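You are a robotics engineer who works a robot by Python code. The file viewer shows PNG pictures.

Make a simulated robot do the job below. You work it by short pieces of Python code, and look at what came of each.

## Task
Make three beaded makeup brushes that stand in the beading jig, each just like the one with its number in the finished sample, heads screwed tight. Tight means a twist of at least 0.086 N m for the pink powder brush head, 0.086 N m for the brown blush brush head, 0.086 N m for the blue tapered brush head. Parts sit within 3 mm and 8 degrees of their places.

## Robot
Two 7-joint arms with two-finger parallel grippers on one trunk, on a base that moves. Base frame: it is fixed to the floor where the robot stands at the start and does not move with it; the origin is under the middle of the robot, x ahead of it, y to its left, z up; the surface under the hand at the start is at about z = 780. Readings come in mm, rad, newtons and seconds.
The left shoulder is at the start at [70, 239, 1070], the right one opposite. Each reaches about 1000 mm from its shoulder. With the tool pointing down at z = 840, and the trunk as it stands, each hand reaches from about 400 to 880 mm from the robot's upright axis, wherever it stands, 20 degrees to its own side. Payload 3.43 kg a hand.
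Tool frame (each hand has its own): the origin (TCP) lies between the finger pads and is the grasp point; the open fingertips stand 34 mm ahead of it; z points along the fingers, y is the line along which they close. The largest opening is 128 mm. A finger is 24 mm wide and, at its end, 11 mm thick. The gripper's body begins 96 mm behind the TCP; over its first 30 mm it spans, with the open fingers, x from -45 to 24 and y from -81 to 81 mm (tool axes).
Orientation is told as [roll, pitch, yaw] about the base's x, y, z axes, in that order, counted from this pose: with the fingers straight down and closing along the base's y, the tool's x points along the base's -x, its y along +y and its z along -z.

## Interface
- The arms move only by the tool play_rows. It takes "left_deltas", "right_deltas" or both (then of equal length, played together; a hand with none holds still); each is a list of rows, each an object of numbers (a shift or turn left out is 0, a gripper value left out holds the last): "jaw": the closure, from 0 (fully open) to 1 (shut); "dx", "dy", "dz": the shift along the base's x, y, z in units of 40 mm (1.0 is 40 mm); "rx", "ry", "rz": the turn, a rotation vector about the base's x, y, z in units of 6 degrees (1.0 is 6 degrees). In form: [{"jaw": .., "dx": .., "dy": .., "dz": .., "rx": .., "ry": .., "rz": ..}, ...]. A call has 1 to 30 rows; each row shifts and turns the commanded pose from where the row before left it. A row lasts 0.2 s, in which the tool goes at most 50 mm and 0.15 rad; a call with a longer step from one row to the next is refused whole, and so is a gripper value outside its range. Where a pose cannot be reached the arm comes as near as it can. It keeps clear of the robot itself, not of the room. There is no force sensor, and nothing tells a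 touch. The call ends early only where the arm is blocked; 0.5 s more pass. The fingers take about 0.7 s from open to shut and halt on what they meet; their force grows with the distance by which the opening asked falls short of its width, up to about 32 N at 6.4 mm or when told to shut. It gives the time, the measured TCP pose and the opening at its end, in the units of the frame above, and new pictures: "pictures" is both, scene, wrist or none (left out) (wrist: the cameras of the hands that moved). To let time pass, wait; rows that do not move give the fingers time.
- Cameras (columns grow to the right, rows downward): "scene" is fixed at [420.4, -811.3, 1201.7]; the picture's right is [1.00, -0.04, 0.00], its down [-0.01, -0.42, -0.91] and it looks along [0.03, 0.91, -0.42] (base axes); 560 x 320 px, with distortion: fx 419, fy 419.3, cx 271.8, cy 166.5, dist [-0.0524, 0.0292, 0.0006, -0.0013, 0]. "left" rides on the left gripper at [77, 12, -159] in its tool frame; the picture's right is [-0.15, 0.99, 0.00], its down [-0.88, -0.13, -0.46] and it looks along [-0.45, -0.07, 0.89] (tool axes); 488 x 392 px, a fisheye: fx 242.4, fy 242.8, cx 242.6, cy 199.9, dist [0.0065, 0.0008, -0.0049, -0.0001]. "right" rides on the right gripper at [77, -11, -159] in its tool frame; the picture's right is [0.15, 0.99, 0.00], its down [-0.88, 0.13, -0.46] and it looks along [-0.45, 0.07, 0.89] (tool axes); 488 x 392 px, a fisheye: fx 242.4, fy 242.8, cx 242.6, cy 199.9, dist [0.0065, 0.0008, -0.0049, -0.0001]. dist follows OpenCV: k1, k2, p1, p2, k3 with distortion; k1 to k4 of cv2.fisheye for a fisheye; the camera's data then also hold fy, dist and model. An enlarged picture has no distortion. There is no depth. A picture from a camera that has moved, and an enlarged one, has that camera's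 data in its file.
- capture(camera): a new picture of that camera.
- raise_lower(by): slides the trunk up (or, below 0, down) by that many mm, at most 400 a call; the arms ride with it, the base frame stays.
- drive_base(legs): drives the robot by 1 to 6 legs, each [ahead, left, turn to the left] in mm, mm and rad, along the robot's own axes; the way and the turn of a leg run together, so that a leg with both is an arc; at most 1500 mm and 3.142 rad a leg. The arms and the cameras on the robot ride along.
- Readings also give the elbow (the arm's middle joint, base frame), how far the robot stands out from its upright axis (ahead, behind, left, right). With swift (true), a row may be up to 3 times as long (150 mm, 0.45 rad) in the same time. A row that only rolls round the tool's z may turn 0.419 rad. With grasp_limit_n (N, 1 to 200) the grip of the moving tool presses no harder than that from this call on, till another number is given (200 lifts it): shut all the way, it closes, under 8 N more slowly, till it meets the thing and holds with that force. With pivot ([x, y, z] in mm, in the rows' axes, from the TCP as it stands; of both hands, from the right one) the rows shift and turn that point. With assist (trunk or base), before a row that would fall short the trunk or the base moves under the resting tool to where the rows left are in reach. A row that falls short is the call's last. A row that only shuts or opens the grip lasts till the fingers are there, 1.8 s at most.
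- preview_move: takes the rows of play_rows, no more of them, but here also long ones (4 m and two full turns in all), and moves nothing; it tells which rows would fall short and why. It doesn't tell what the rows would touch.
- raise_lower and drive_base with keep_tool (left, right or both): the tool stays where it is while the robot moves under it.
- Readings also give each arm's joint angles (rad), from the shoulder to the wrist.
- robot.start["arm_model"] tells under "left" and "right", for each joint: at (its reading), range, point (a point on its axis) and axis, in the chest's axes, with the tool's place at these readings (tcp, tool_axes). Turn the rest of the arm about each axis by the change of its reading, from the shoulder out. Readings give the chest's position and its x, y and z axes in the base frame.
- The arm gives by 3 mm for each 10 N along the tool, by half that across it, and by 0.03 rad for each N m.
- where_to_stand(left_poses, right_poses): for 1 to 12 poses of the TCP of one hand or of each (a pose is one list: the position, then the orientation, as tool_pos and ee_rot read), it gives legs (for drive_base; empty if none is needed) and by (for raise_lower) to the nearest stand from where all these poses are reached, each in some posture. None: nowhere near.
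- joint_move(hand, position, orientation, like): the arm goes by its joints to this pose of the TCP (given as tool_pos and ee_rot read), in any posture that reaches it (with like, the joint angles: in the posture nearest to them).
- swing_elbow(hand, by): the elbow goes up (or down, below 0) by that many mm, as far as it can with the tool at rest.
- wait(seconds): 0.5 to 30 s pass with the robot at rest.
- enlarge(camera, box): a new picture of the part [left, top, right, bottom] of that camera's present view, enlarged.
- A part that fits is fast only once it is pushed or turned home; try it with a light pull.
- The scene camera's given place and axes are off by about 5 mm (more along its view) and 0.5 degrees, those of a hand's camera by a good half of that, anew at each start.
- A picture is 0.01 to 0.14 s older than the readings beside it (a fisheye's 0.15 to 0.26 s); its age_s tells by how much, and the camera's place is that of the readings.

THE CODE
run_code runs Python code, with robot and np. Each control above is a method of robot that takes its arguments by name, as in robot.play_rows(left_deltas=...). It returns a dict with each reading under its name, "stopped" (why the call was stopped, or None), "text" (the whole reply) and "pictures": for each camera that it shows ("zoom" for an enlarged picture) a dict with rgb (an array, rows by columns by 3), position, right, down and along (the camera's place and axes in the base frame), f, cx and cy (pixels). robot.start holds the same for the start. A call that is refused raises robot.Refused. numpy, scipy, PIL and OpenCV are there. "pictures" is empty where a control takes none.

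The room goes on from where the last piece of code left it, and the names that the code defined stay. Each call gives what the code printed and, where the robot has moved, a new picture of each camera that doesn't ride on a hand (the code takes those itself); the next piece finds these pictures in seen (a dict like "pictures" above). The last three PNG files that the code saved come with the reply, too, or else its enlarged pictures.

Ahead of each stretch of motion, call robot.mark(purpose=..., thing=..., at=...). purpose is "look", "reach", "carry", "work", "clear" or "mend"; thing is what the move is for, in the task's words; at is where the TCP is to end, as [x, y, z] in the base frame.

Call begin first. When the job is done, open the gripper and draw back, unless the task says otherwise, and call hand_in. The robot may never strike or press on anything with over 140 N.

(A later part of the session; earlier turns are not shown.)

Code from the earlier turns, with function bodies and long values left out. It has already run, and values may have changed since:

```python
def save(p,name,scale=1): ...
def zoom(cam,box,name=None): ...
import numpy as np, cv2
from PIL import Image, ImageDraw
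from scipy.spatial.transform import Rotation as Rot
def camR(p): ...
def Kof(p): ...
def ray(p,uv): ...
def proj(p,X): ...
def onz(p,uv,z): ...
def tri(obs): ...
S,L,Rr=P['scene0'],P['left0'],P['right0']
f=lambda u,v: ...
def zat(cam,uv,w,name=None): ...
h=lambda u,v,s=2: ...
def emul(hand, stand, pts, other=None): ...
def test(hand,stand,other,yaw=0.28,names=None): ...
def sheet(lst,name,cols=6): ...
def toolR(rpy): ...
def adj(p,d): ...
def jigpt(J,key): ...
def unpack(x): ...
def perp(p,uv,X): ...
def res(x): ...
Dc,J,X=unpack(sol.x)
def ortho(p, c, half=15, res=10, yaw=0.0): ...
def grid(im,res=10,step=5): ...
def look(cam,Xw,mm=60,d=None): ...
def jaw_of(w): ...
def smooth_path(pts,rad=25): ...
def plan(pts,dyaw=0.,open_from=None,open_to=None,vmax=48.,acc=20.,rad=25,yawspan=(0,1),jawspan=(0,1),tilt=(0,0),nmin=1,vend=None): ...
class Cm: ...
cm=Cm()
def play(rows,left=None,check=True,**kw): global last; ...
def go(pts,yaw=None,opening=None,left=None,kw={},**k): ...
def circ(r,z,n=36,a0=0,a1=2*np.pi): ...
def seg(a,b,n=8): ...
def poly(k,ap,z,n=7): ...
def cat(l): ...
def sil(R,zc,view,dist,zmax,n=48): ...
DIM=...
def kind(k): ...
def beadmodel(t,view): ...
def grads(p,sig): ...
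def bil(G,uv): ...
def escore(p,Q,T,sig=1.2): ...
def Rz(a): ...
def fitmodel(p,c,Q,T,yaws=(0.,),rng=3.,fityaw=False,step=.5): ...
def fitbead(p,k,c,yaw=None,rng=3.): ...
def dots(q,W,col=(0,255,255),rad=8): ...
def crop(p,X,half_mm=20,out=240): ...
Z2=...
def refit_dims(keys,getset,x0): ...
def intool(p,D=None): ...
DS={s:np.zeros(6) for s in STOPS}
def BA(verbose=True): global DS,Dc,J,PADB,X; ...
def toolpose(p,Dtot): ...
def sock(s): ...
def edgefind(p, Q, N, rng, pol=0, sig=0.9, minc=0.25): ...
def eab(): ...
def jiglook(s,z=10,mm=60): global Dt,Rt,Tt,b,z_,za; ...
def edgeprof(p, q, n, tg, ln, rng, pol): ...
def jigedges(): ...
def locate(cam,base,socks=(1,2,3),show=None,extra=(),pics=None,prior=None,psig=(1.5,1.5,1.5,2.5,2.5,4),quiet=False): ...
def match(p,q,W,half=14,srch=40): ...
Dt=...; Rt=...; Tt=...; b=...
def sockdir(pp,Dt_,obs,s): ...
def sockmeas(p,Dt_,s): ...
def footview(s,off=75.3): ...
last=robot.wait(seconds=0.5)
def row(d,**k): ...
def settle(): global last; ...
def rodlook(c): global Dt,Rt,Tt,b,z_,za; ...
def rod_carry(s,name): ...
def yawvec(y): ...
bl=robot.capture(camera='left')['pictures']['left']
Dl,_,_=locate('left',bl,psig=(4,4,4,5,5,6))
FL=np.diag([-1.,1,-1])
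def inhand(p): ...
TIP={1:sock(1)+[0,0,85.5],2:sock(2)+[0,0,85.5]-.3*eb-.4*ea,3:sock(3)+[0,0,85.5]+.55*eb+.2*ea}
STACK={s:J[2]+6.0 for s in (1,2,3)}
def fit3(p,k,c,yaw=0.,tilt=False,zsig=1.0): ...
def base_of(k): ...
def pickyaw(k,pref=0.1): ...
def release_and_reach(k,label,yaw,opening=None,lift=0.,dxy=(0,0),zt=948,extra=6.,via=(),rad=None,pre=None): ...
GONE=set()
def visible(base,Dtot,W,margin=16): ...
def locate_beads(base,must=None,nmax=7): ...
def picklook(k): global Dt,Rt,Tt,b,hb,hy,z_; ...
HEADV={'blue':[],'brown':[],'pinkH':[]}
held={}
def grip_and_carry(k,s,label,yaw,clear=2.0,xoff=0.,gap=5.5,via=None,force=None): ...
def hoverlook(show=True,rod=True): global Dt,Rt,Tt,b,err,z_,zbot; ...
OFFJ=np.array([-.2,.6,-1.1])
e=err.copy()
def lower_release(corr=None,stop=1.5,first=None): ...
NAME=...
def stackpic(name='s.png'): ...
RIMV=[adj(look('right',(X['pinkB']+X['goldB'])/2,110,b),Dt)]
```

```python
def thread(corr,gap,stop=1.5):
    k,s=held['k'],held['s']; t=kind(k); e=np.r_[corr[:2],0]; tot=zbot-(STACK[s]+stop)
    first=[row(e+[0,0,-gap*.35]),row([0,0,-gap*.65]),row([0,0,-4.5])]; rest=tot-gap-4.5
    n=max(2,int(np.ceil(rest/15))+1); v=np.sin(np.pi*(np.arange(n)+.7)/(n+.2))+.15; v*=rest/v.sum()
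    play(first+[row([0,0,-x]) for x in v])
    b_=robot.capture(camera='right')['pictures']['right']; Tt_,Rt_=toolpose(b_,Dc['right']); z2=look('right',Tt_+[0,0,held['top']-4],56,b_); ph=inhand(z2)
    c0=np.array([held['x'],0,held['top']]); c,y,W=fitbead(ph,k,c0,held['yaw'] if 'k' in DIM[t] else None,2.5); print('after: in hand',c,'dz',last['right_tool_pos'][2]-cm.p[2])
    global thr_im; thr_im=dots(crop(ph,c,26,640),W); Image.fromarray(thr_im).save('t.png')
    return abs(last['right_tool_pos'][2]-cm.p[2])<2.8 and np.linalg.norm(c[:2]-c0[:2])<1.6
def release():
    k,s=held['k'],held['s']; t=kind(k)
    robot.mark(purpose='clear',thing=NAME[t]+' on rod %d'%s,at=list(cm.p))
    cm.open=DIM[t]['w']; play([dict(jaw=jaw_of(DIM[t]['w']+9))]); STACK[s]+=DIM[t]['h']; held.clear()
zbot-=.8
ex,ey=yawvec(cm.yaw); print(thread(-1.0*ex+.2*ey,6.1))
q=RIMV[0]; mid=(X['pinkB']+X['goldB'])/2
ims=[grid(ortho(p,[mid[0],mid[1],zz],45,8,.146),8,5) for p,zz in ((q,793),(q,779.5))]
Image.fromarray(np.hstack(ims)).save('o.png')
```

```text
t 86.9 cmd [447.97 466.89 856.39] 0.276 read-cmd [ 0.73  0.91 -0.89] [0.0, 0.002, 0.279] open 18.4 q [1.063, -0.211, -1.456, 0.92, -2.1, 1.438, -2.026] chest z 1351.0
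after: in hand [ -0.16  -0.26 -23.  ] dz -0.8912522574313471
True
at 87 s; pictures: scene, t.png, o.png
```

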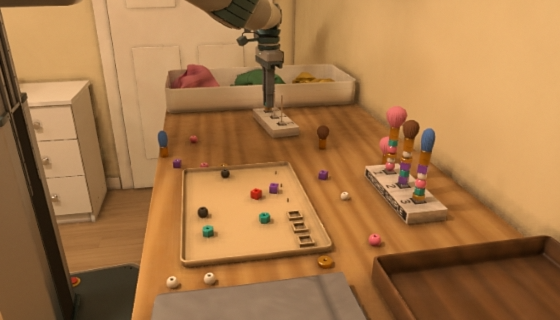

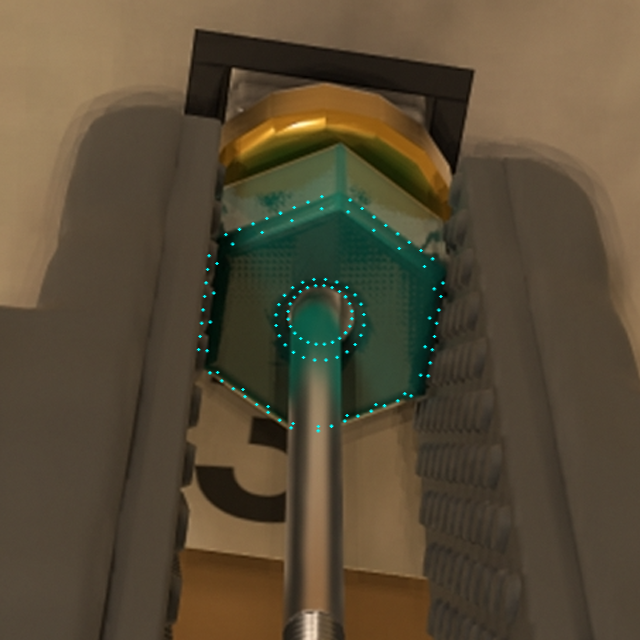

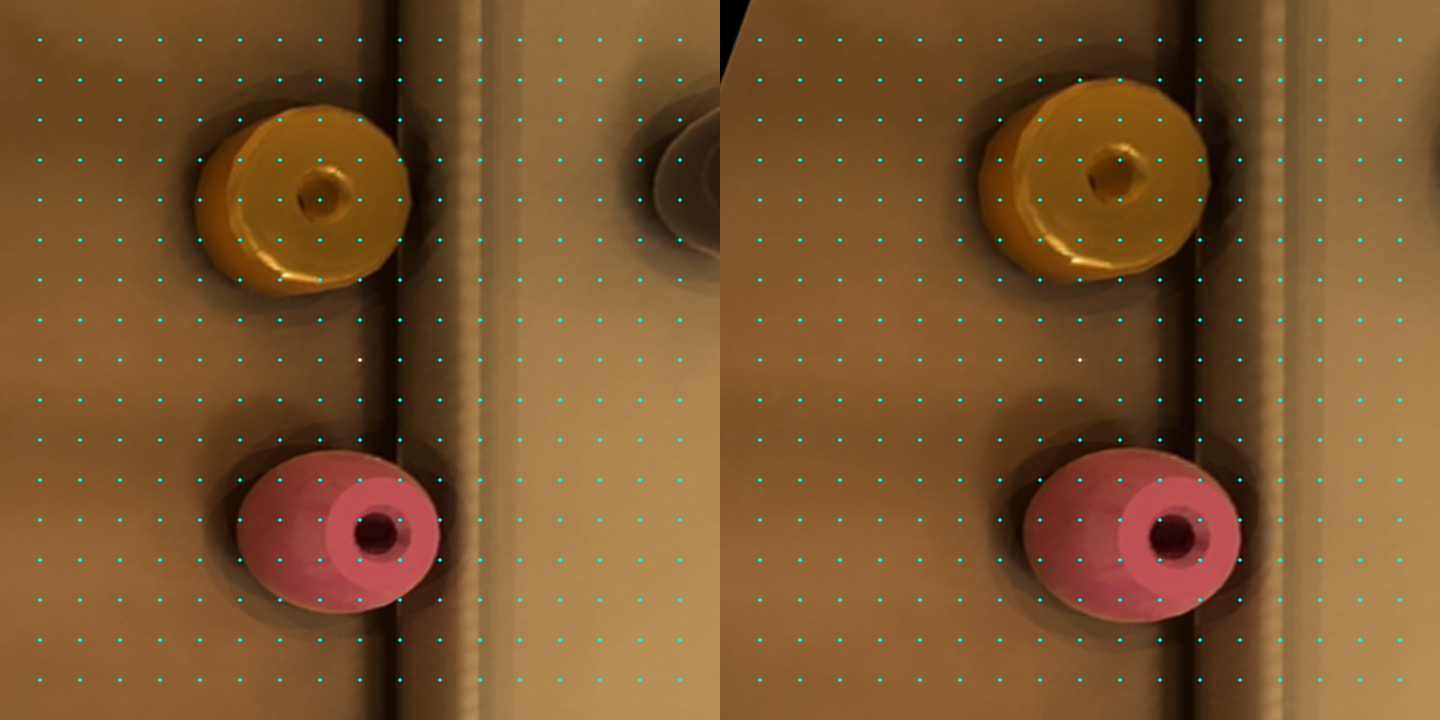

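```python
def grip_and_carry(k,s,label,yaw,clear=2.0,xoff=0.,gap=5.0,via=None,force=None):
    t=kind(k); H=DIM[t]['h']; ph=inhand(z_); c3=fit3(ph,k,hb,hy)[0]
    dz=-((-34-hb[2]+H)-clear); ex,ey=yawvec(cm.yaw); d=(hb[0]-xoff)*ex+hb[1]*ey
    n=DIM[t].get('k'); dy=((hy-np.pi/2+np.pi/n)%(2*np.pi/n)-np.pi/n) if n else 0.
    play([row(d*.8+[0,0,dz*.55],rz=float(np.degrees(dy)/6)),row(d*.2+[0,0,dz*.45]),{'jaw':1.0}],**({'grasp_limit_n':force} if force else {}))
    assert abs(last['right_opening']-DIM[t]['w'])<2.5, last['right_opening']
    held.update(k=k,s=s,top=hb[2]-dz,bias=c3[2]-hb[2],x=xoff,yaw=hy-dy); GONE.add(k)
    T=TIP[s]-OFFJ-xoff*yawvec(yaw)[0]+[0,0,gap+H-held['top']]
    robot.mark(purpose='carry',thing=label,at=[T[0],T[1],STACK[s]+2+H-held['top']])
    zt=T[2]+24; d=T-cm.p; d[2]=0; Ld=np.linalg.norm(d); mid=T-d/Ld*min(Ld*.55,200)
    pts=via or [[cm.p[0],cm.p[1],cm.p[2]+62],[mid[0],mid[1],zt]]
    rows=plan([cm.p]+pts+[[T[0],T[1],zt],T+[0,0,5]],yaw-cm.yaw,rad=[40]+[70]*(len(pts)-1)+[40],yawspan=(.15,.85))
    play(rows+[row([0,0,-5])]); settle()
def hoverlook(show=True):
    global b,z_,Dt,Tt,Rt,err,zbot,gap_
    k,s=held['k'],held['s']; H=DIM[kind(k)]['h']
    b=robot.capture(camera='right')['pictures']['right']
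    Dt,pics,obs=locate('right',b,quiet=True); Tt,Rt=toolpose(b,Dt); Rw=Rt@FL
    c0=np.array([held['x'],0,held['top']]); z_=look('right',Tt+Rw@c0-[0,0,12],56,b); ph=inhand(z_)
    c,y,W=fitbead(ph,k,c0,held['yaw'] if 'k' in DIM[kind(k)] else None,2.5); c3,y3,ax,W3=fit3(ph,k,c,y,tilt=True); axw=Rw@ax
    c[1]*=.5; held['x']=c[0]
    top=Tt+Rw@c; bot=top-H*Rw[:,2]; zbot=bot[2]; err=TIP[s]-bot; gap_=-err[2]; ex,ey=yawvec(cm.yaw)
    print(k,'n',len(obs),'in hand',c,'z size',round(c3[2]-held['bias'],2),'tilt deg',np.degrees(axw[:2]).round(1),'| tip-bead x,y',(err@ex).round(2),(err@ey).round(2),'gap',gap_.round(1),'vis-cmd',Tt-cm.p,'rpy',Rot.from_matrix(Rw).as_euler('xyz')*1000)
    if show:
        za=adj(z_,Dt); q=crop(za,top-[0,0,12],28,640); q['rgb']=dots(q,W@Rw.T+Tt)
        rodl=np.array([TIP[s]-[0,0,t]+sg_*2*ey for t in np.arange(0,TIP[s][2]-STACK[s],4) for sg_ in(-1,1)]); im=dots(q,rodl,(255,0,255))
        zs=adj(look('scene',TIP[s]-[0,0,25],60),Dc['scene']); im2=crop(zs,TIP[s]-[0,0,25],70,640)['rgb']
        Image.fromarray(np.hstack([im,im2])).save('h.png')
OFFJ=np.array([.7,.4,-1.1])
release()
release_and_reach('pinkA','pink round bead, third on brush 3',0.276)
picklook('pinkA')
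```

```text
t 88.2 cmd [447.97 466.89 856.39] 0.276 read-cmd [ 0.53  0.41 -0.69] [0.0, 0.003, 0.282] open 27.7 q [1.063, -0.208, -1.456, 0.925, -2.1, 1.442, -2.025] chest z 1351.0
t 91.6 cmd [237.03 273.21 822.48] 0.276 read-cmd [-0.03  0.19 -1.38] [0.0, 0.003, 0.277] open 34.7 q [0.812, 0.215, -1.637, 1.96, -2.344, 1.644, -1.421] chest z 1350.6
landmarks [('purpA', 0.01), ('pinkB', 0.05), ('goldB', 0.06), ('black1', 0.05), ('pinkA', 0.04)] [-0.21 -1.74  0.65  1.03  0.2  -1.29] sd [0.34 0.48 0.37 2.36 1.6  0.66]
pinkA in hand [ -0.12  -0.7  -25.96] (reading) [  0.12  -0.68 -26.56] (size) [ -0.18  -0.71 -25.82] yaw 0.0 tips above base 8.0 vis-cmd [ 0.06  0.72 -1.04] rpy [  1.8    4.11 276.95]
at 92 s; pictures: scene, p.png
```

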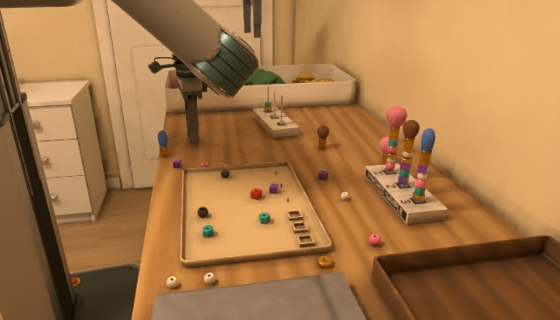

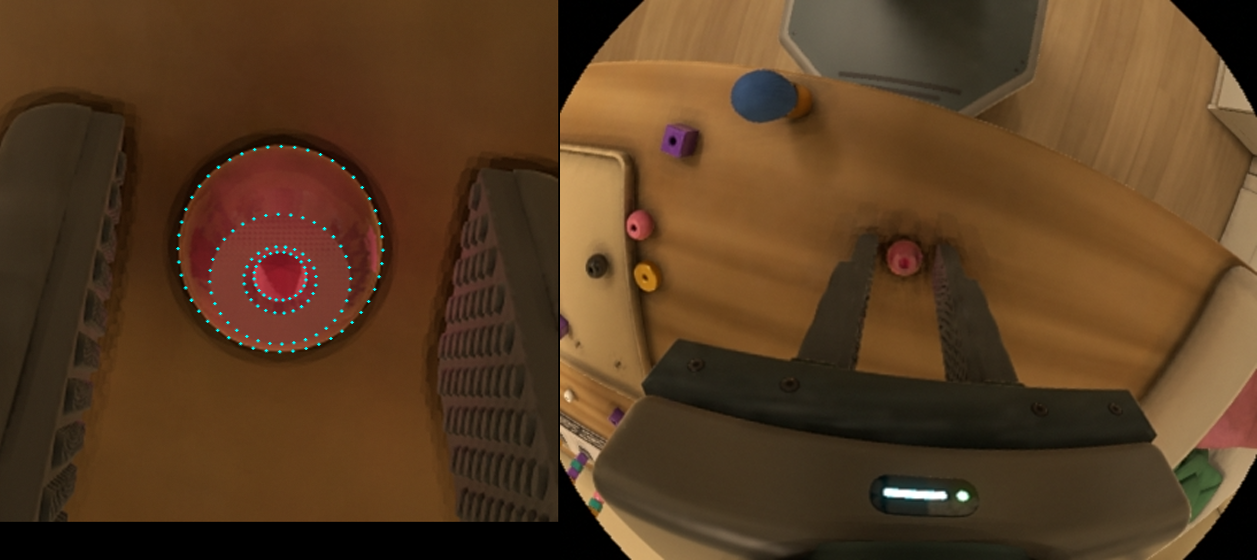

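```python
HEADV['blue'].append(adj(look('right',[180,178,810],95,b),Dt))
grip_and_carry('pinkA',3,'pink round bead onto rod 3',0.276)
hoverlook()
```

```text
t 94.7 cmd [237.11 272.5  816.52] 0.276 read-cmd [ 1.49 -1.3  -0.72] [0.0, -0.001, 0.279] open 18.6 q [0.81, 0.216, -1.644, 1.951, -2.353, 1.634, -1.422] chest z 1350.6
t 98.2 cmd [448.08 467.17 931.95] 0.276 read-cmd [ 1.12  0.03 -0.15] [0.003, 0.003, 0.279] open 18.6 q [1.169, -0.164, -1.447, 1.084, -2.009, 1.541, -1.934] chest z 1352.5
pinkA n 51 in hand [ -1.33  -0.05 -20.  ] z size -20.95 tilt deg [ 0.5 -0.9] | tip-bead x,y 0.88 0.19 gap 4.5 vis-cmd [ 1.17  0.35 -1.62] rpy [  1.26  -0.55 277.18]
at 99 s; pictures: scene, h.png
```

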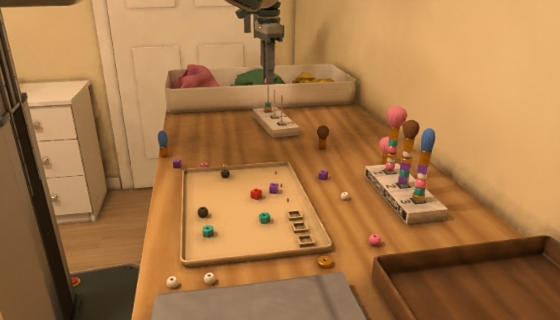

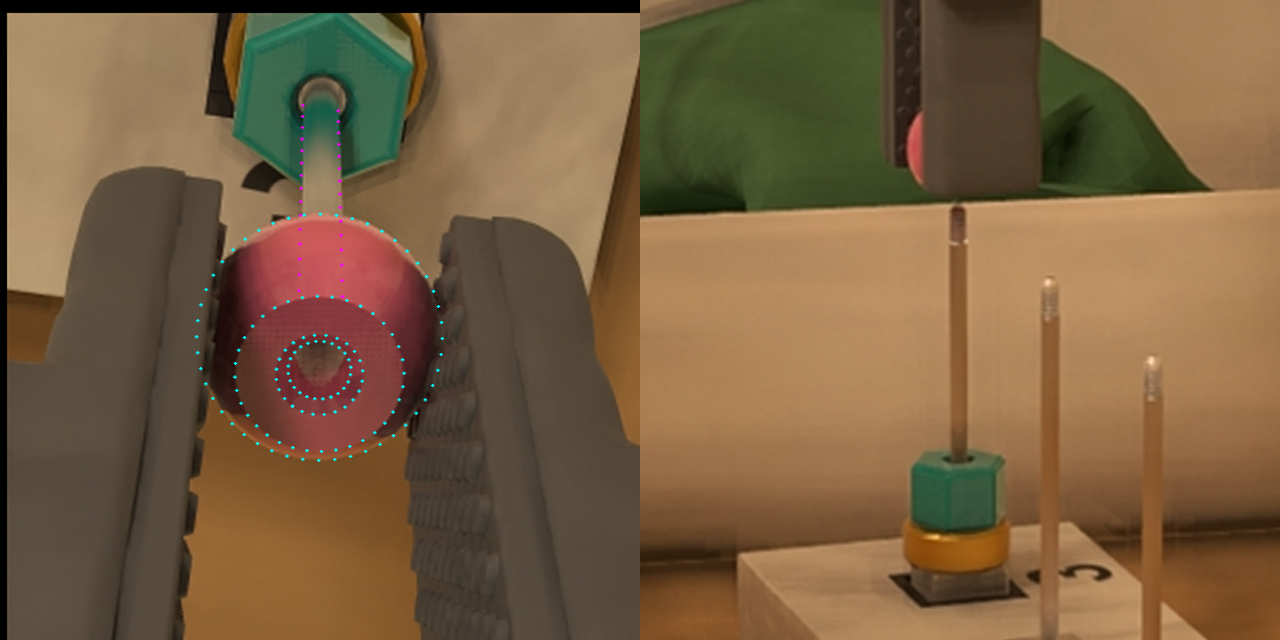

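```python
def grip_and_carry(k,s,label,yaw,clear=2.0,xoff=0.,gap=5.0,via=None,force=None):
    t=kind(k); H=DIM[t]['h']; ph=inhand(z_); c3=fit3(ph,k,hb,hy)[0]
    dz=-((-34-hb[2]+H)-clear); ex,ey=yawvec(cm.yaw); d=(hb[0]-xoff)*ex+hb[1]*ey
    n=DIM[t].get('k'); dy=((hy-np.pi/2+np.pi/n)%(2*np.pi/n)-np.pi/n) if n else 0.
    play([row(d*.8+[0,0,dz*.55],rz=float(np.degrees(dy)/6)),row(d*.2+[0,0,dz*.45]),{'jaw':1.0}],**({'grasp_limit_n':force} if force else {}))
    held.update(k=k,s=s,top=hb[2]-dz,bias=c3[2]-hb[2],x=xoff,yaw=hy-dy); GONE.add(k)
    assert -3.6<last['right_opening']-DIM[t]['w']<1.2, last['right_opening']
    T=TIP[s]-OFFJ-xoff*yawvec(yaw)[0]+[0,0,gap+H-held['top']]
    robot.mark(purpose='carry',thing=label,at=[T[0],T[1],STACK[s]+2+H-held['top']])
    zt=T[2]+24; d=T-cm.p; d[2]=0; Ld=np.linalg.norm(d); mid=T-d/Ld*min(Ld*.55,200)
    pts=via or [[cm.p[0],cm.p[1],cm.p[2]+62],[mid[0],mid[1],zt]]
    rows=plan([cm.p]+pts+[[T[0],T[1],zt],T+[0,0,5]],yaw-cm.yaw,rad=[40]+[70]*(len(pts)-1)+[40],yawspan=(.15,.85))
    play(rows+[row([0,0,-5])]); settle()
ok=thread(err,gap_)
if ok:
    release(); release_and_reach('whiteC','white pearl bead, fourth on brush 3',0.1); stackpic(); picklook('whiteC')
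```

```text
t 100.7 cmd [448.88 467.59 870.47] 0.276 read-cmd [-0.18  0.21  1.53] [0.001, 0.003, 0.279] open 18.6 q [1.105, -0.197, -1.497, 0.958, -2.04, 1.436, -1.993] chest z 1352.6
after: in hand [ -1.38  -0.18 -20.  ] dz 1.5267312976104677
t 101.8 cmd [448.88 467.59 870.47] 0.276 read-cmd [ 1.02 -0.79 -0.87] [-0.001, 0.005, 0.28] open 29.3 q [1.103, -0.197, -1.499, 0.955, -2.04, 1.436, -1.995] chest z 1352.5
t 106.2 cmd [591.97 -61.28 822.24] 0.100 read-cmd [ 1.73 -1.42 -0.64] [0.003, 0.004, 0.106] open 30.5 q [0.96, 0.838, -1.382, 1.438, -1.941, 1.251, -2.368] chest z 1350.7
landmarks [('purpT', 0.04), ('purpC', 0.02), ('pinkC', 0.01), ('goldC', 0.02), ('whiteC', 0.04)] [-0.62 -0.62  1.44  1.02 -0.21 -0.3 ] sd [0.27 0.33 0.16 1.7  1.02 0.56]
whiteC in hand [ -1.01   1.73 -29.5 ] (reading) [ -0.67   1.79 -30.35] (size) [ -1.2    1.7  -29.04] yaw 0.0 tips above base 8.8 vis-cmd [ 1.41 -1.6  -0.21] rpy [  1.89   6.82 106.62]
at 107 s; pictures: scene, t.png, s.png, p.png
```

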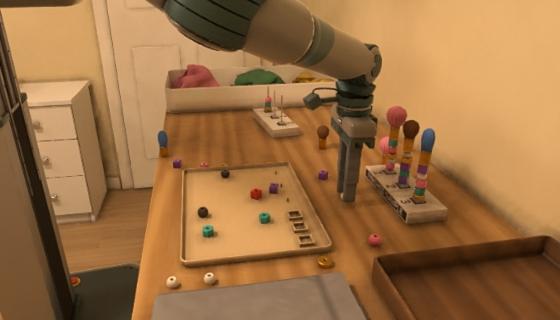

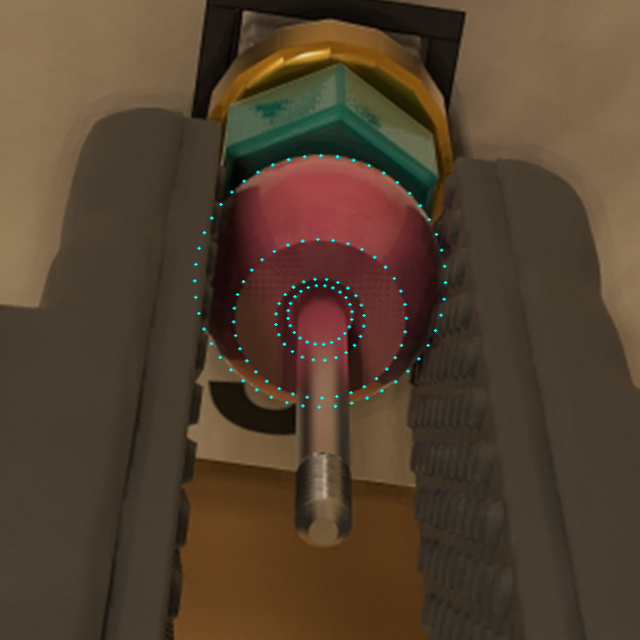

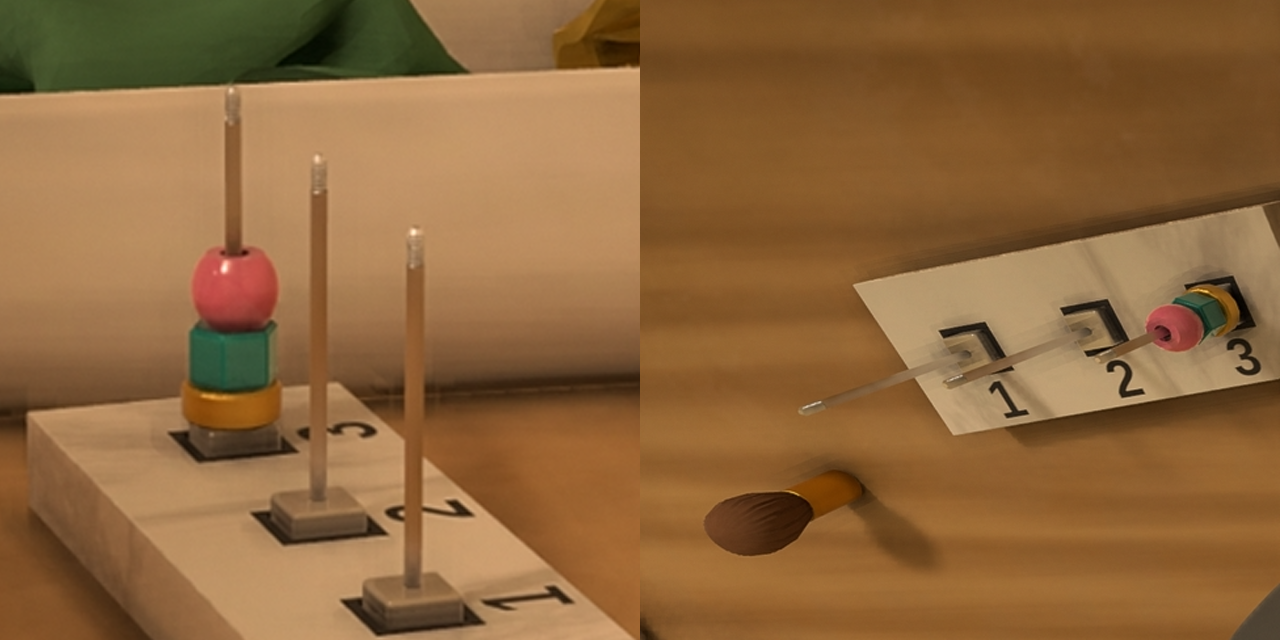

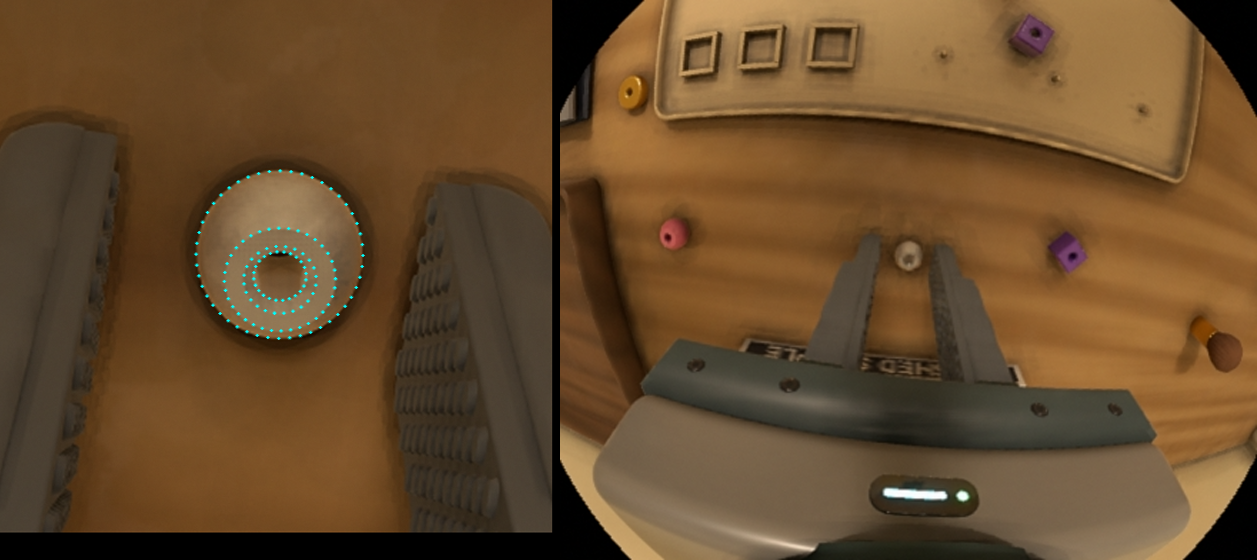

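```python
HEADV['brown'].append(adj(look('right',[588,214,805],90,b),Dt))
hb[:2]*=.8
grip_and_carry('whiteC',3,'white pearl bead onto rod 3',0.276)
hoverlook()
```

```text
t 109.0 cmd [591.03 -59.99 815.43] 0.100 read-cmd [ 0.87 -0.11  0.17] [-0.001, 0.006, 0.106] open 14.9 q [0.953, 0.829, -1.386, 1.429, -1.95, 1.243, -2.365] chest z 1350.7
t 113.3 cmd [448.08 467.17 931.95] 0.276 read-cmd [0.72 0.23 0.05] [0.004, -0.001, 0.282] open 14.9 q [1.173, -0.164, -1.45, 1.087, -2.005, 1.539, -1.93] chest z 1350.4
whiteC n 52 in hand [ -0.1   -0.06 -22.7 ] z size -21.91 tilt deg [0.5 0.2] | tip-bead x,y -0.99 -0.37 gap 5.0 vis-cmd [ 1.6   1.   -1.09] rpy [  2.75  -1.59 278.7 ]
at 114 s; pictures: scene, h.png
```

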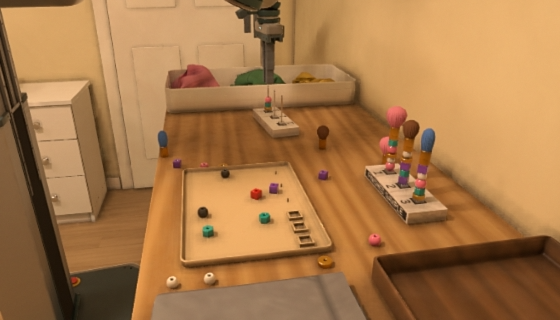

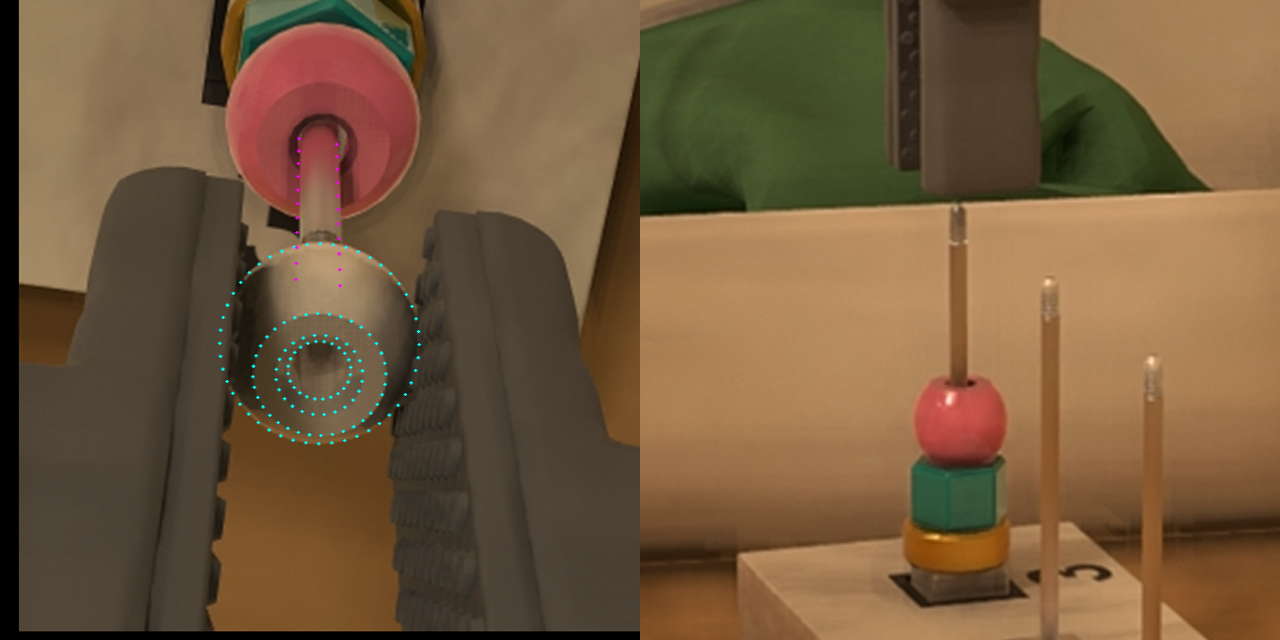

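```python
OBST={'blue':(180,178,14,848),'brown':(588,214,17,840),'pinkH':(731,107,23,850),'sam1':(704,11,23,945),'sam2':(714,-53,17,945),'sam3':(723,-117,14,945)}
def clearance(rows,below=36,skip=()):
    p=cm.p.copy(); yaw=cm.yaw; op=cm.open if cm.open>1 else last['right_opening']; worst={}
    ob=dict(OBST); ob.update({'rod%d'%s:(TIP[s][0],TIP[s][1],RODR[s],RODTOP[s]) for s in (1,2,3)})
    for q in rows:
        d=40*np.array([q.get('dx',0),q.get('dy',0),q.get('dz',0)]); dy=np.radians(6*q.get('rz',0))
        if 'jaw' in q and q['jaw']<1: op=128*(1-q['jaw'])
        for u in (.25,.5,.75,1):
            c=p+u*d; ex,ey=yawvec(yaw+u*dy)
            for k,(x,y,r_,zt) in ob.items():
                if k in skip: continue
                v=np.array([x,y,0])-c; lx,ly=v@ex,v@ey
                for (x0,x1,hy_,zb) in ((-12,12,op/2+13,c[2]-below),(-14,14,op/2+22,c[2]-5),(-26,46,82,c[2]+96)):
                    dh=np.hypot(max(x0-lx,lx-x1,0),max(abs(ly)-hy_,0))-r_; dv=zb-zt; dist=max(dh,dv) if min(dh,dv)<0 else np.hypot(dh,dv)
                    worst[k]=min(worst.get(k,1e9),dist)
        p=p+d; yaw+=dy
    return {k:round(v) for k,v in worst.items() if v<45}
RODR={1:12,2:12,3:12}; RODTOP={s:890 for s in (1,2,3)}
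def release_and_reach(k,label,yaw,opening=None,dxy=(0,0),zt=950,extra=6.,hz=885,frm=None):
    w=DIM[kind(k)]['w']; opening=opening or w+14
    tgt=np.array([X[k][0]+dxy[0],X[k][1]+dxy[1],base_of(k)+37+extra])
    robot.mark(purpose='reach',thing=label,at=[tgt[0],tgt[1],tgt[2]-extra])
    d=tgt-cm.p; d[2]=0; Ld=np.linalg.norm(d); d/=Ld; s0=min((1,2,3),key=lambda s:np.linalg.norm((TIP[s]-cm.p)[:2]))
    v=cm.p+d*min(Ld*.5,60+65*(s0-1))
    pts=[[cm.p[0],cm.p[1],zt],[v[0],v[1],zt],[tgt[0],tgt[1],hz],tgt]
    rows=plan([cm.p]+pts,yaw-cm.yaw,cm.open,opening,rad=[20,60,40],yawspan=(.2,.88),jawspan=(.2,.6))
    cl=clearance(rows,34,skip=['rod%d'%s0]); print('clearance',cl); assert min(cl.values(),default=99)>12
    play(rows); settle()
ok=thread(err*.75,gap_)
if ok:
    release(); release_and_reach('purpC','purple cube bead, fifth on brush 3',pickyaw('purpC',-.3),opening=33); stackpic(); picklook('purpC')
```

```text
t 115.6 cmd [447.45 466.71 885.94] 0.276 read-cmd [ 0.85 -1.41  1.36] [0.002, 0.0, 0.279] open 14.9 q [1.124, -0.183, -1.491, 1.004, -2.03, 1.466, -1.97] chest z 1350.5
after: in hand [ -0.14  -0.11 -22.7 ] dz 1.362132367275649
t 116.2 cmd [447.45 466.71 885.94] 0.276 read-cmd [ 1.25 -0.21 -1.04] [0.0, 0.002, 0.279] open 26.3 q [1.122, -0.182, -1.491, 1.005, -2.03, 1.466, -1.969] chest z 1350.3
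clearance {'rod1': 24, 'rod2': 18}
t 120.3 cmd [561.69  36.66 822.67] -0.581 read-cmd [ 0.01 -0.76 -0.87] [0.0, 0.001, -0.578] open 34.3 q [0.902, 0.695, -1.302, 1.518, -2.068, 1.367, -1.497] chest z 1351.1
landmarks [('purpT', 0.06), ('red', 0.08), ('greenT2', 0.07), ('purpC', 0.04)] [-0.51 -0.93  0.78 -0.43  1.06 -0.17] sd [0.31 0.5  0.35 2.53 1.53 0.82]
purpC in hand [ -1.58   0.04 -26.37] (reading) [ -1.33   0.06 -26.79] (size) [ -2.28  -0.07 -24.68] yaw 90.5 tips above base 8.4 vis-cmd [ 1.32 -0.93 -0.64] rpy [   1.78    2.17 -580.43]
at 121 s; pictures: scene, t.png, s.png, p.png
```

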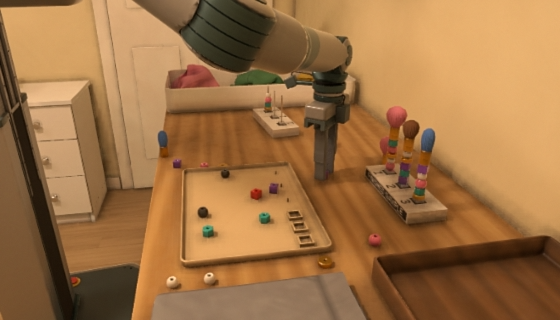

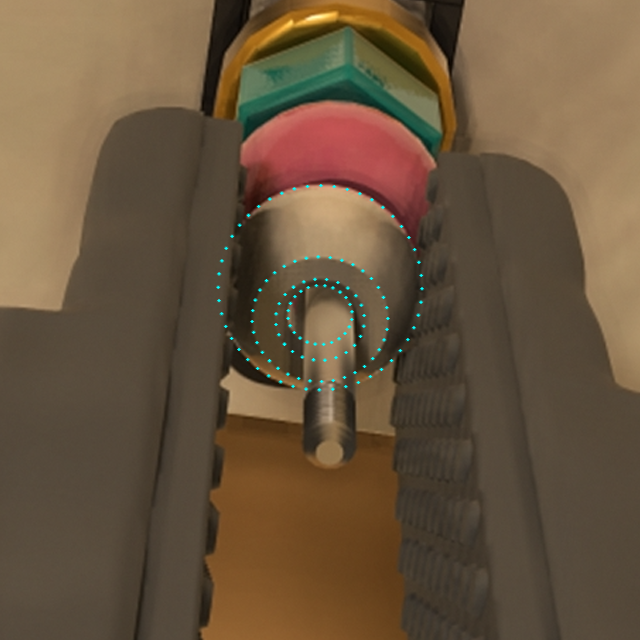

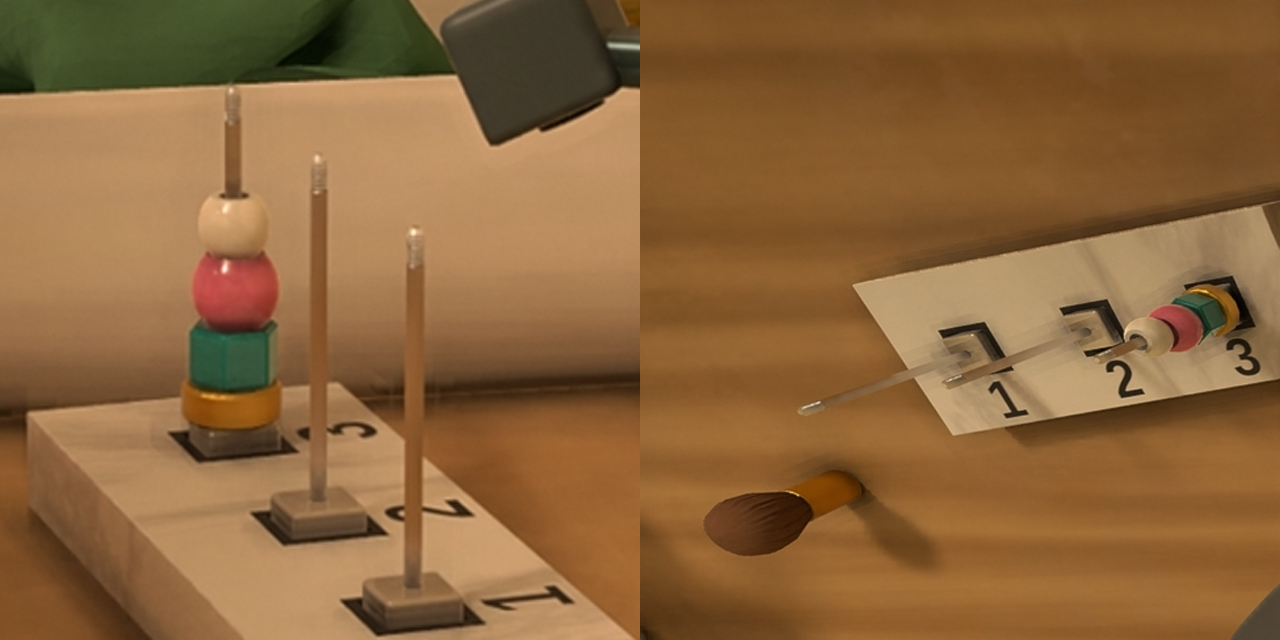

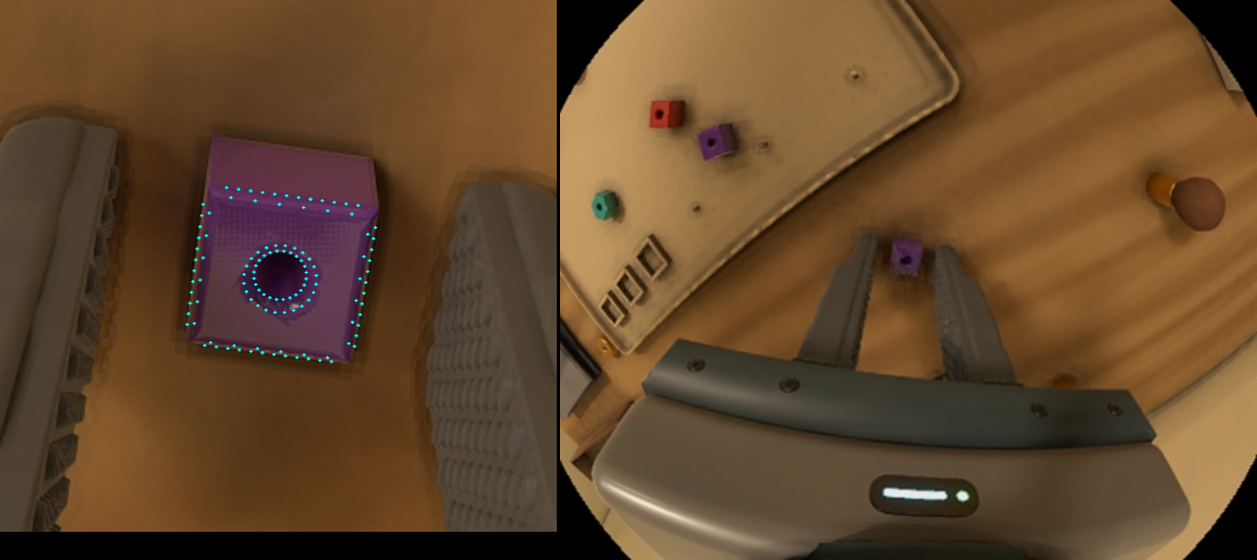

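```python
HEADV['brown'].append(adj(look('right',[588,214,805],90,b),Dt))
hb[:2]*=.8; OFFJ=np.array([1.0,.5,-1.1]); YC=J[3]-np.pi/4-.003
grip_and_carry('purpC',3,'purple cube bead onto rod 3',YC)
hoverlook()
```

```text
t 124.0 cmd [560.65  37.38 816.3 ] -0.573 read-cmd [ 1.05 -1.08 -0.3 ] [-0.003, 0.001, -0.572] open 16.7 q [0.899, 0.689, -1.307, 1.506, -2.07, 1.36, -1.51] chest z 1351.1
t 128.3 cmd [447.78 467.07 931.95] -0.510 read-cmd [ 2.32 -0.27 -0.25] [-0.003, 0.006, -0.508] open 16.7 q [1.134, -0.171, -1.382, 1.082, -2.07, 1.583, -1.169] chest z 1351.3
purpC n 37 in hand [ -0.4   -0.09 -20.  ] z size -21.22 tilt deg [ 1.4 -1.6] | tip-bead x,y -0.34 0.02 gap 4.8 vis-cmd [ 1.73  0.23 -1.33] rpy [  -1.37    0.64 -508.8 ]
at 129 s; pictures: scene, h.png
```

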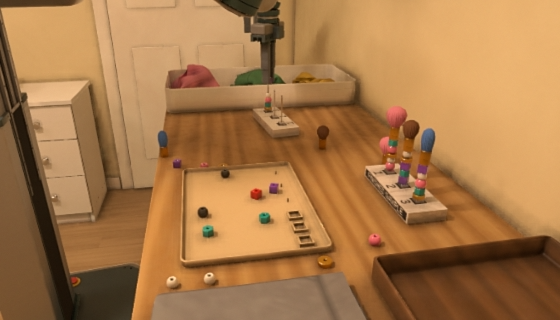

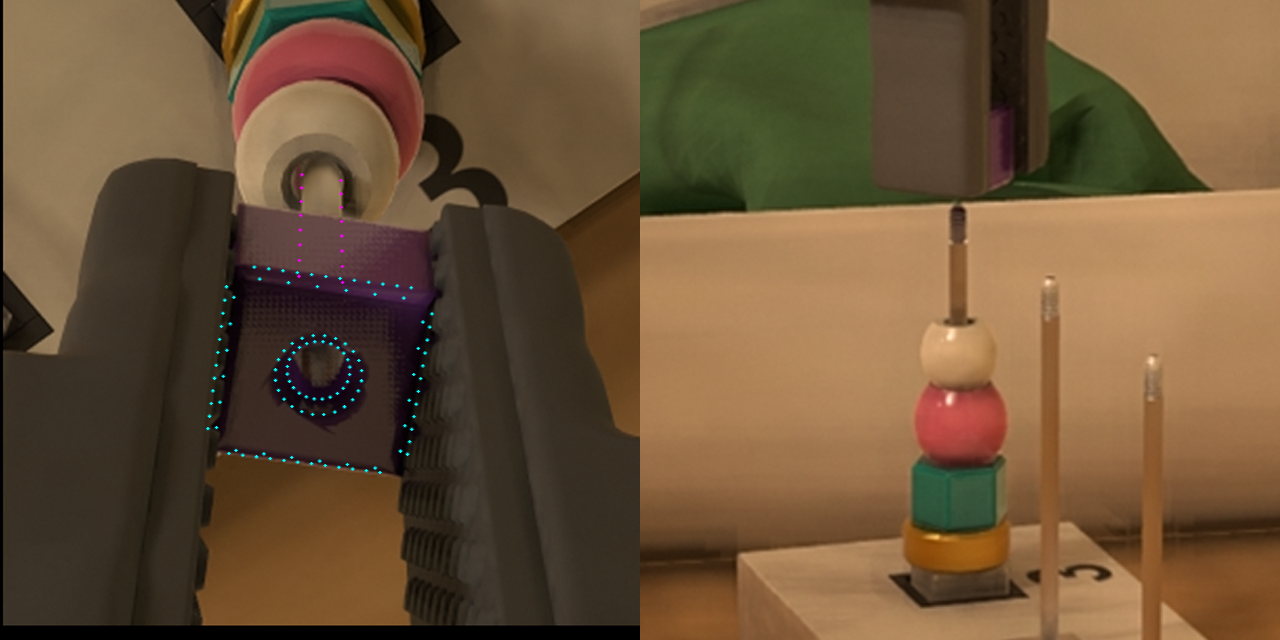

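```python
ok=thread(err*.75,gap_)
Ra=adj(Rr,Dc['right']+DS['R0'])
PINS=[onz(Ra,f(*u),787) for u in [(616,364),(693,365),(770,368)]]; print(PINS)
y=pickyaw('purpT',-.3); ex,ey=yawvec(y); print(np.degrees(y),[(round((p-X['purpT'])@ex,1),round((p-X['purpT'])@ey,1)) for p in PINS+[X['red']]])
Image.fromarray(np.hstack([thr_im,grid(ortho(adj(Z2['purpT'],Dc['right']+DS['R2']),X['purpT']-[0,0,12],40,8,y),8,5)])).save('t.png')
```

```text
t 130.4 cmd [447.57 467.21 899.48] -0.510 read-cmd [ 1.73 -1.41  1.82] [0.004, 0.001, -0.506] open 16.7 q [1.091, -0.183, -1.388, 1.031, -2.115, 1.539, -1.201] chest z 1351.7
after: in hand [ -0.41  -0.19 -20.  ] dz 1.8161887159629941
[array([472.38, -74.84, 787.  ]), array([463.01, -12.15, 787.  ]), array([453.79,  52.9 , 787.  ])]
-13.248418080305612 [(np.float64(34.7), np.float64(-36.4)), (np.float64(11.2), np.float64(22.5)), (np.float64(-12.7), np.float64(83.7)), (np.float64(-30.7), np.float64(-31.4))]
at 130 s; pictures: scene, t.png
```

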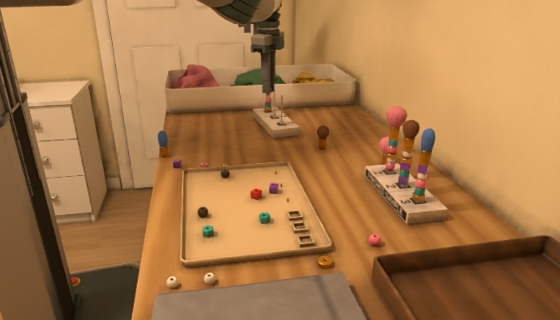

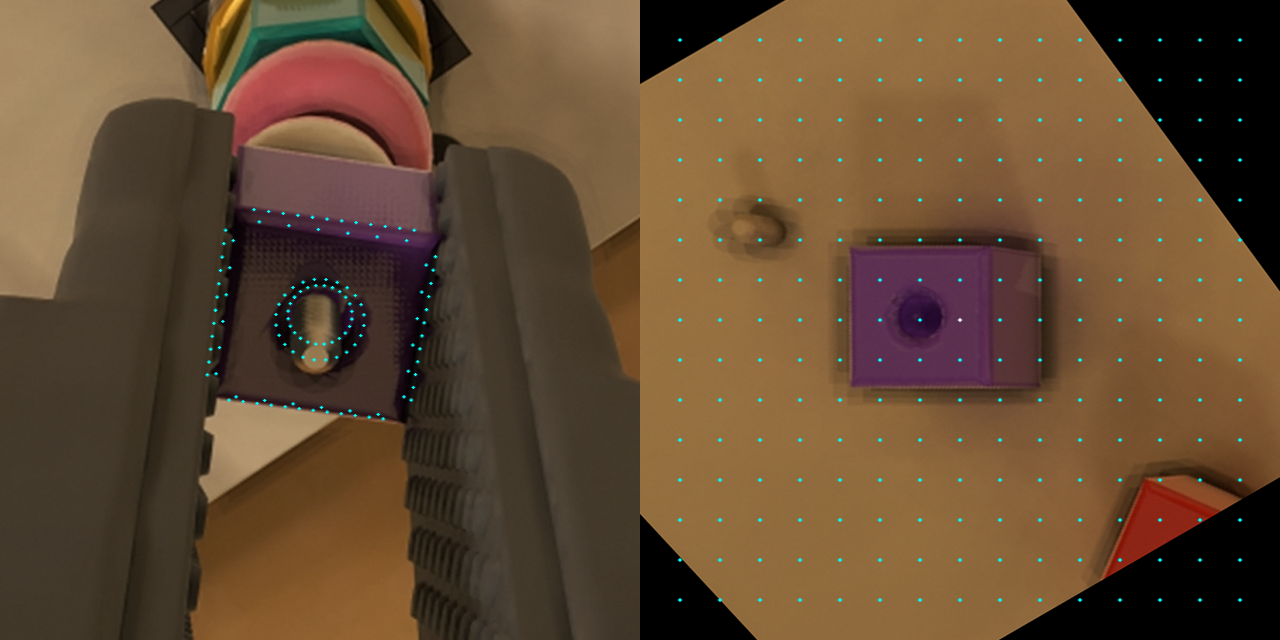

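```python
assert ok
release(); release_and_reach('purpT','purple cube bead, first on brush 2',pickyaw('purpT',-1.8),opening=31); stackpic(); picklook('purpT')
```

```text
t 131.2 cmd [447.57 467.21 899.48] -0.510 read-cmd [ 1.03 -1.31 -0.28] [0.004, 0.001, -0.506] open 25.5 q [1.087, -0.182, -1.389, 1.031, -2.115, 1.538, -1.199] chest z 1352.3
clearance {'rod1': 26, 'rod2': 24}
t 135.2 cmd [446.97 -31.5  826.66] -1.802 read-cmd [-0.17 -0.8  -0.46] [-0.002, 0.003, -1.797] open 30.7 q [0.609, 0.906, -1.101, 1.927, -2.201, 1.445, -0.168] chest z 1351.8
landmarks [('black1', 0.03), ('goldB', 0.05), ('pinkB', 0.02), ('purpT', 0.0)] [ 0.05 -0.03  1.23 -0.38  1.3  -0.77] sd [0.47 0.47 0.37 2.35 2.31 0.95]
purpT in hand [  0.26  -0.67 -27.07] (reading) [  0.36  -0.63 -27.45] (size) [  0.84  -0.59 -28.43] yaw 180.0 tips above base 9.1 vis-cmd [0.72 0.   0.07] rpy [   -0.76     3.33 -1794.87]
at 136 s; pictures: scene, s.png, p.png
```

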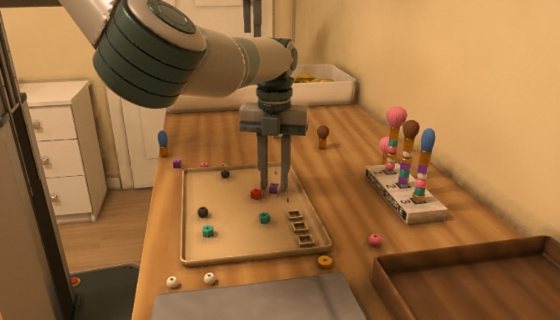

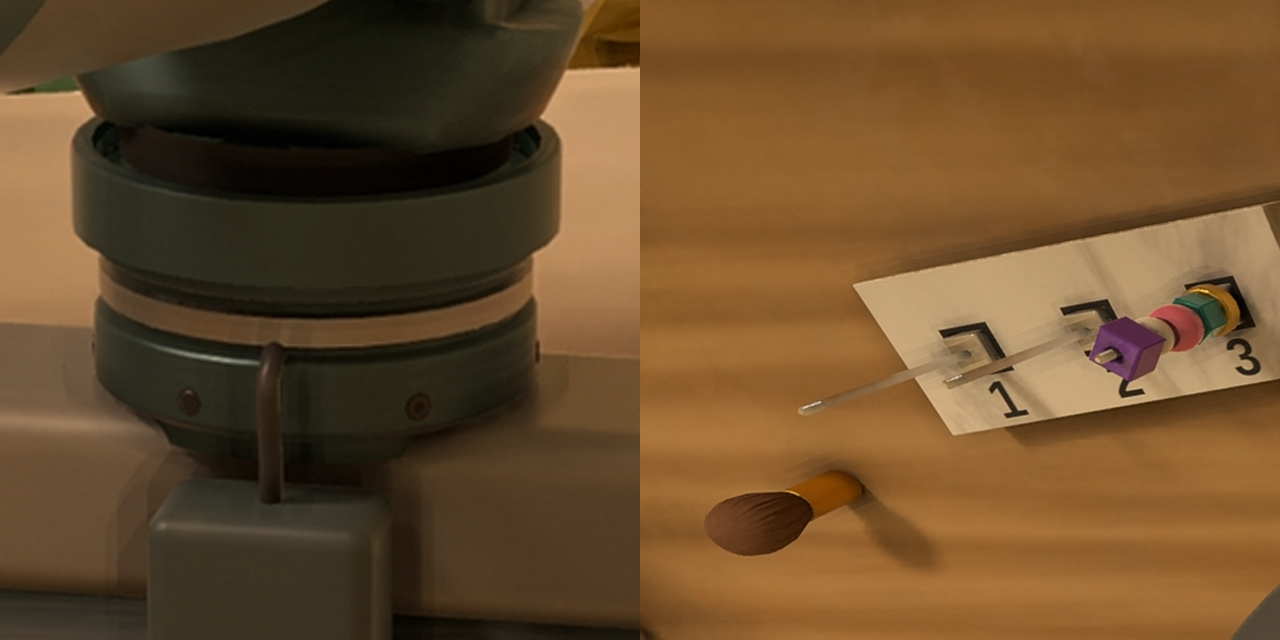

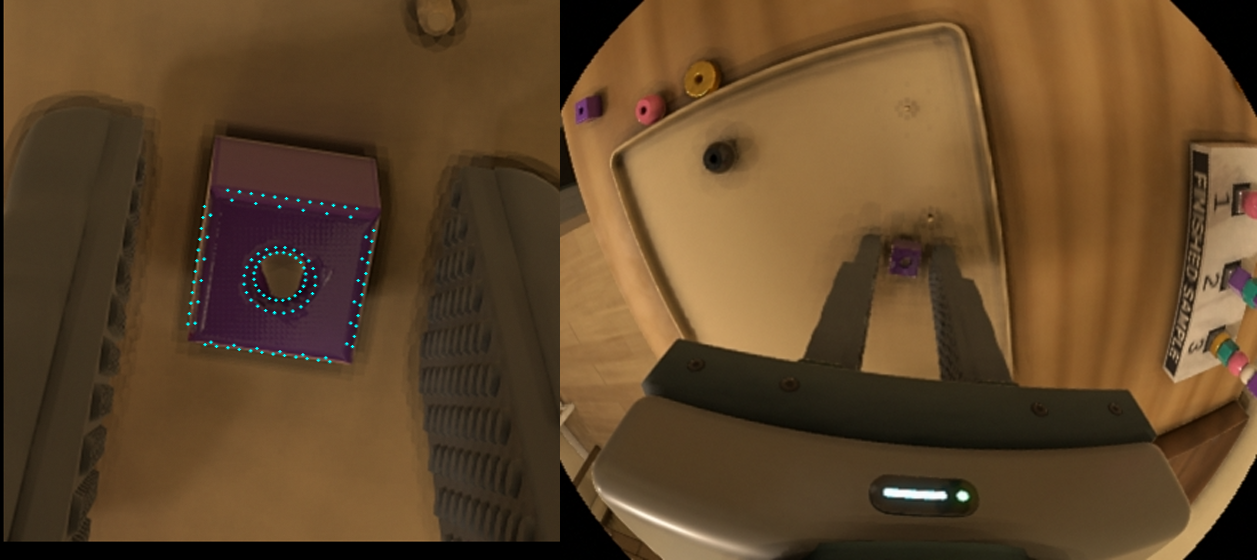

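```python
def grip_and_carry(k,s,label,yaw,clear=2.0,xoff=0.,gap=5.0,via=None,force=None,gain=.8):
    t=kind(k); H=DIM[t]['h']; ph=inhand(z_); c3=fit3(ph,k,hb,hy)[0]
    dz=-((-34-hb[2]+H)-clear); ex,ey=yawvec(cm.yaw); d=gain*((hb[0]-xoff)*ex+hb[1]*ey)
    n=DIM[t].get('k'); dy=((hy-np.pi/2+np.pi/n)%(2*np.pi/n)-np.pi/n) if n else 0.
    play([row(d*.8+[0,0,dz*.55],rz=float(np.degrees(dy)/6)),row(d*.2+[0,0,dz*.45]),{'jaw':1.0}],**({'grasp_limit_n':force} if force else {}))
    held.update(k=k,s=s,top=hb[2]-dz,bias=c3[2]-hb[2],x=xoff,yaw=hy-dy); GONE.add(k)
    assert -3.6<last['right_opening']-DIM[t]['w']<1.2, last['right_opening']
    T=TIP[s]-OFFJ-xoff*yawvec(yaw)[0]+[0,0,gap+H-held['top']]
    robot.mark(purpose='carry',thing=label,at=[T[0],T[1],STACK[s]+2+H-held['top']])
    zt=T[2]+24; d=T-cm.p; d[2]=0; Ld=np.linalg.norm(d); mid=T-d/Ld*min(Ld*.55,200)
    pts=via or [[cm.p[0],cm.p[1],cm.p[2]+62],[mid[0],mid[1],zt]]
    rows=plan([cm.p]+pts+[[T[0],T[1],zt],T+[0,0,5]],yaw-cm.yaw,rad=[40]+[70]*(len(pts)-1)+[40],yawspan=(.15,.85))
    cl=clearance(rows,37,skip=['rod%d'%s]); print('clearance',cl); assert min(cl.values(),default=99)>12
    play(rows+[row([0,0,-5])]); settle()
grip_and_carry('purpT',2,'purple cube bead onto rod 2',YC)
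hoverlook()
```

```text
t 138.9 cmd [446.4  -31.58 819.59] -1.802 read-cmd [ 0.7   0.68 -1.29] [0.005, 0.001, -1.8] open 16.7 q [0.599, 0.899, -1.107, 1.92, -2.22, 1.436, -0.159] chest z 1351.7
clearance {'rod1': 29, 'rod3': 32}
t 143.1 cmd [465.02 403.77 931.95] -0.510 read-cmd [ 2.58 -1.07  0.25] [0.002, 0.001, -0.509] open 16.7 q [1.108, -0.007, -1.36, 1.286, -2.077, 1.623, -1.147] chest z 1350.4
purpT n 44 in hand [  0.08  -0.08 -20.  ] z size -18.23 tilt deg [-1.3 -2.6] | tip-bead x,y -0.83 -0.23 gap 5.5 vis-cmd [ 1.77  0.29 -0.56] rpy [   3.08    0.61 -510.33]
at 144 s; pictures: scene, h.png
```

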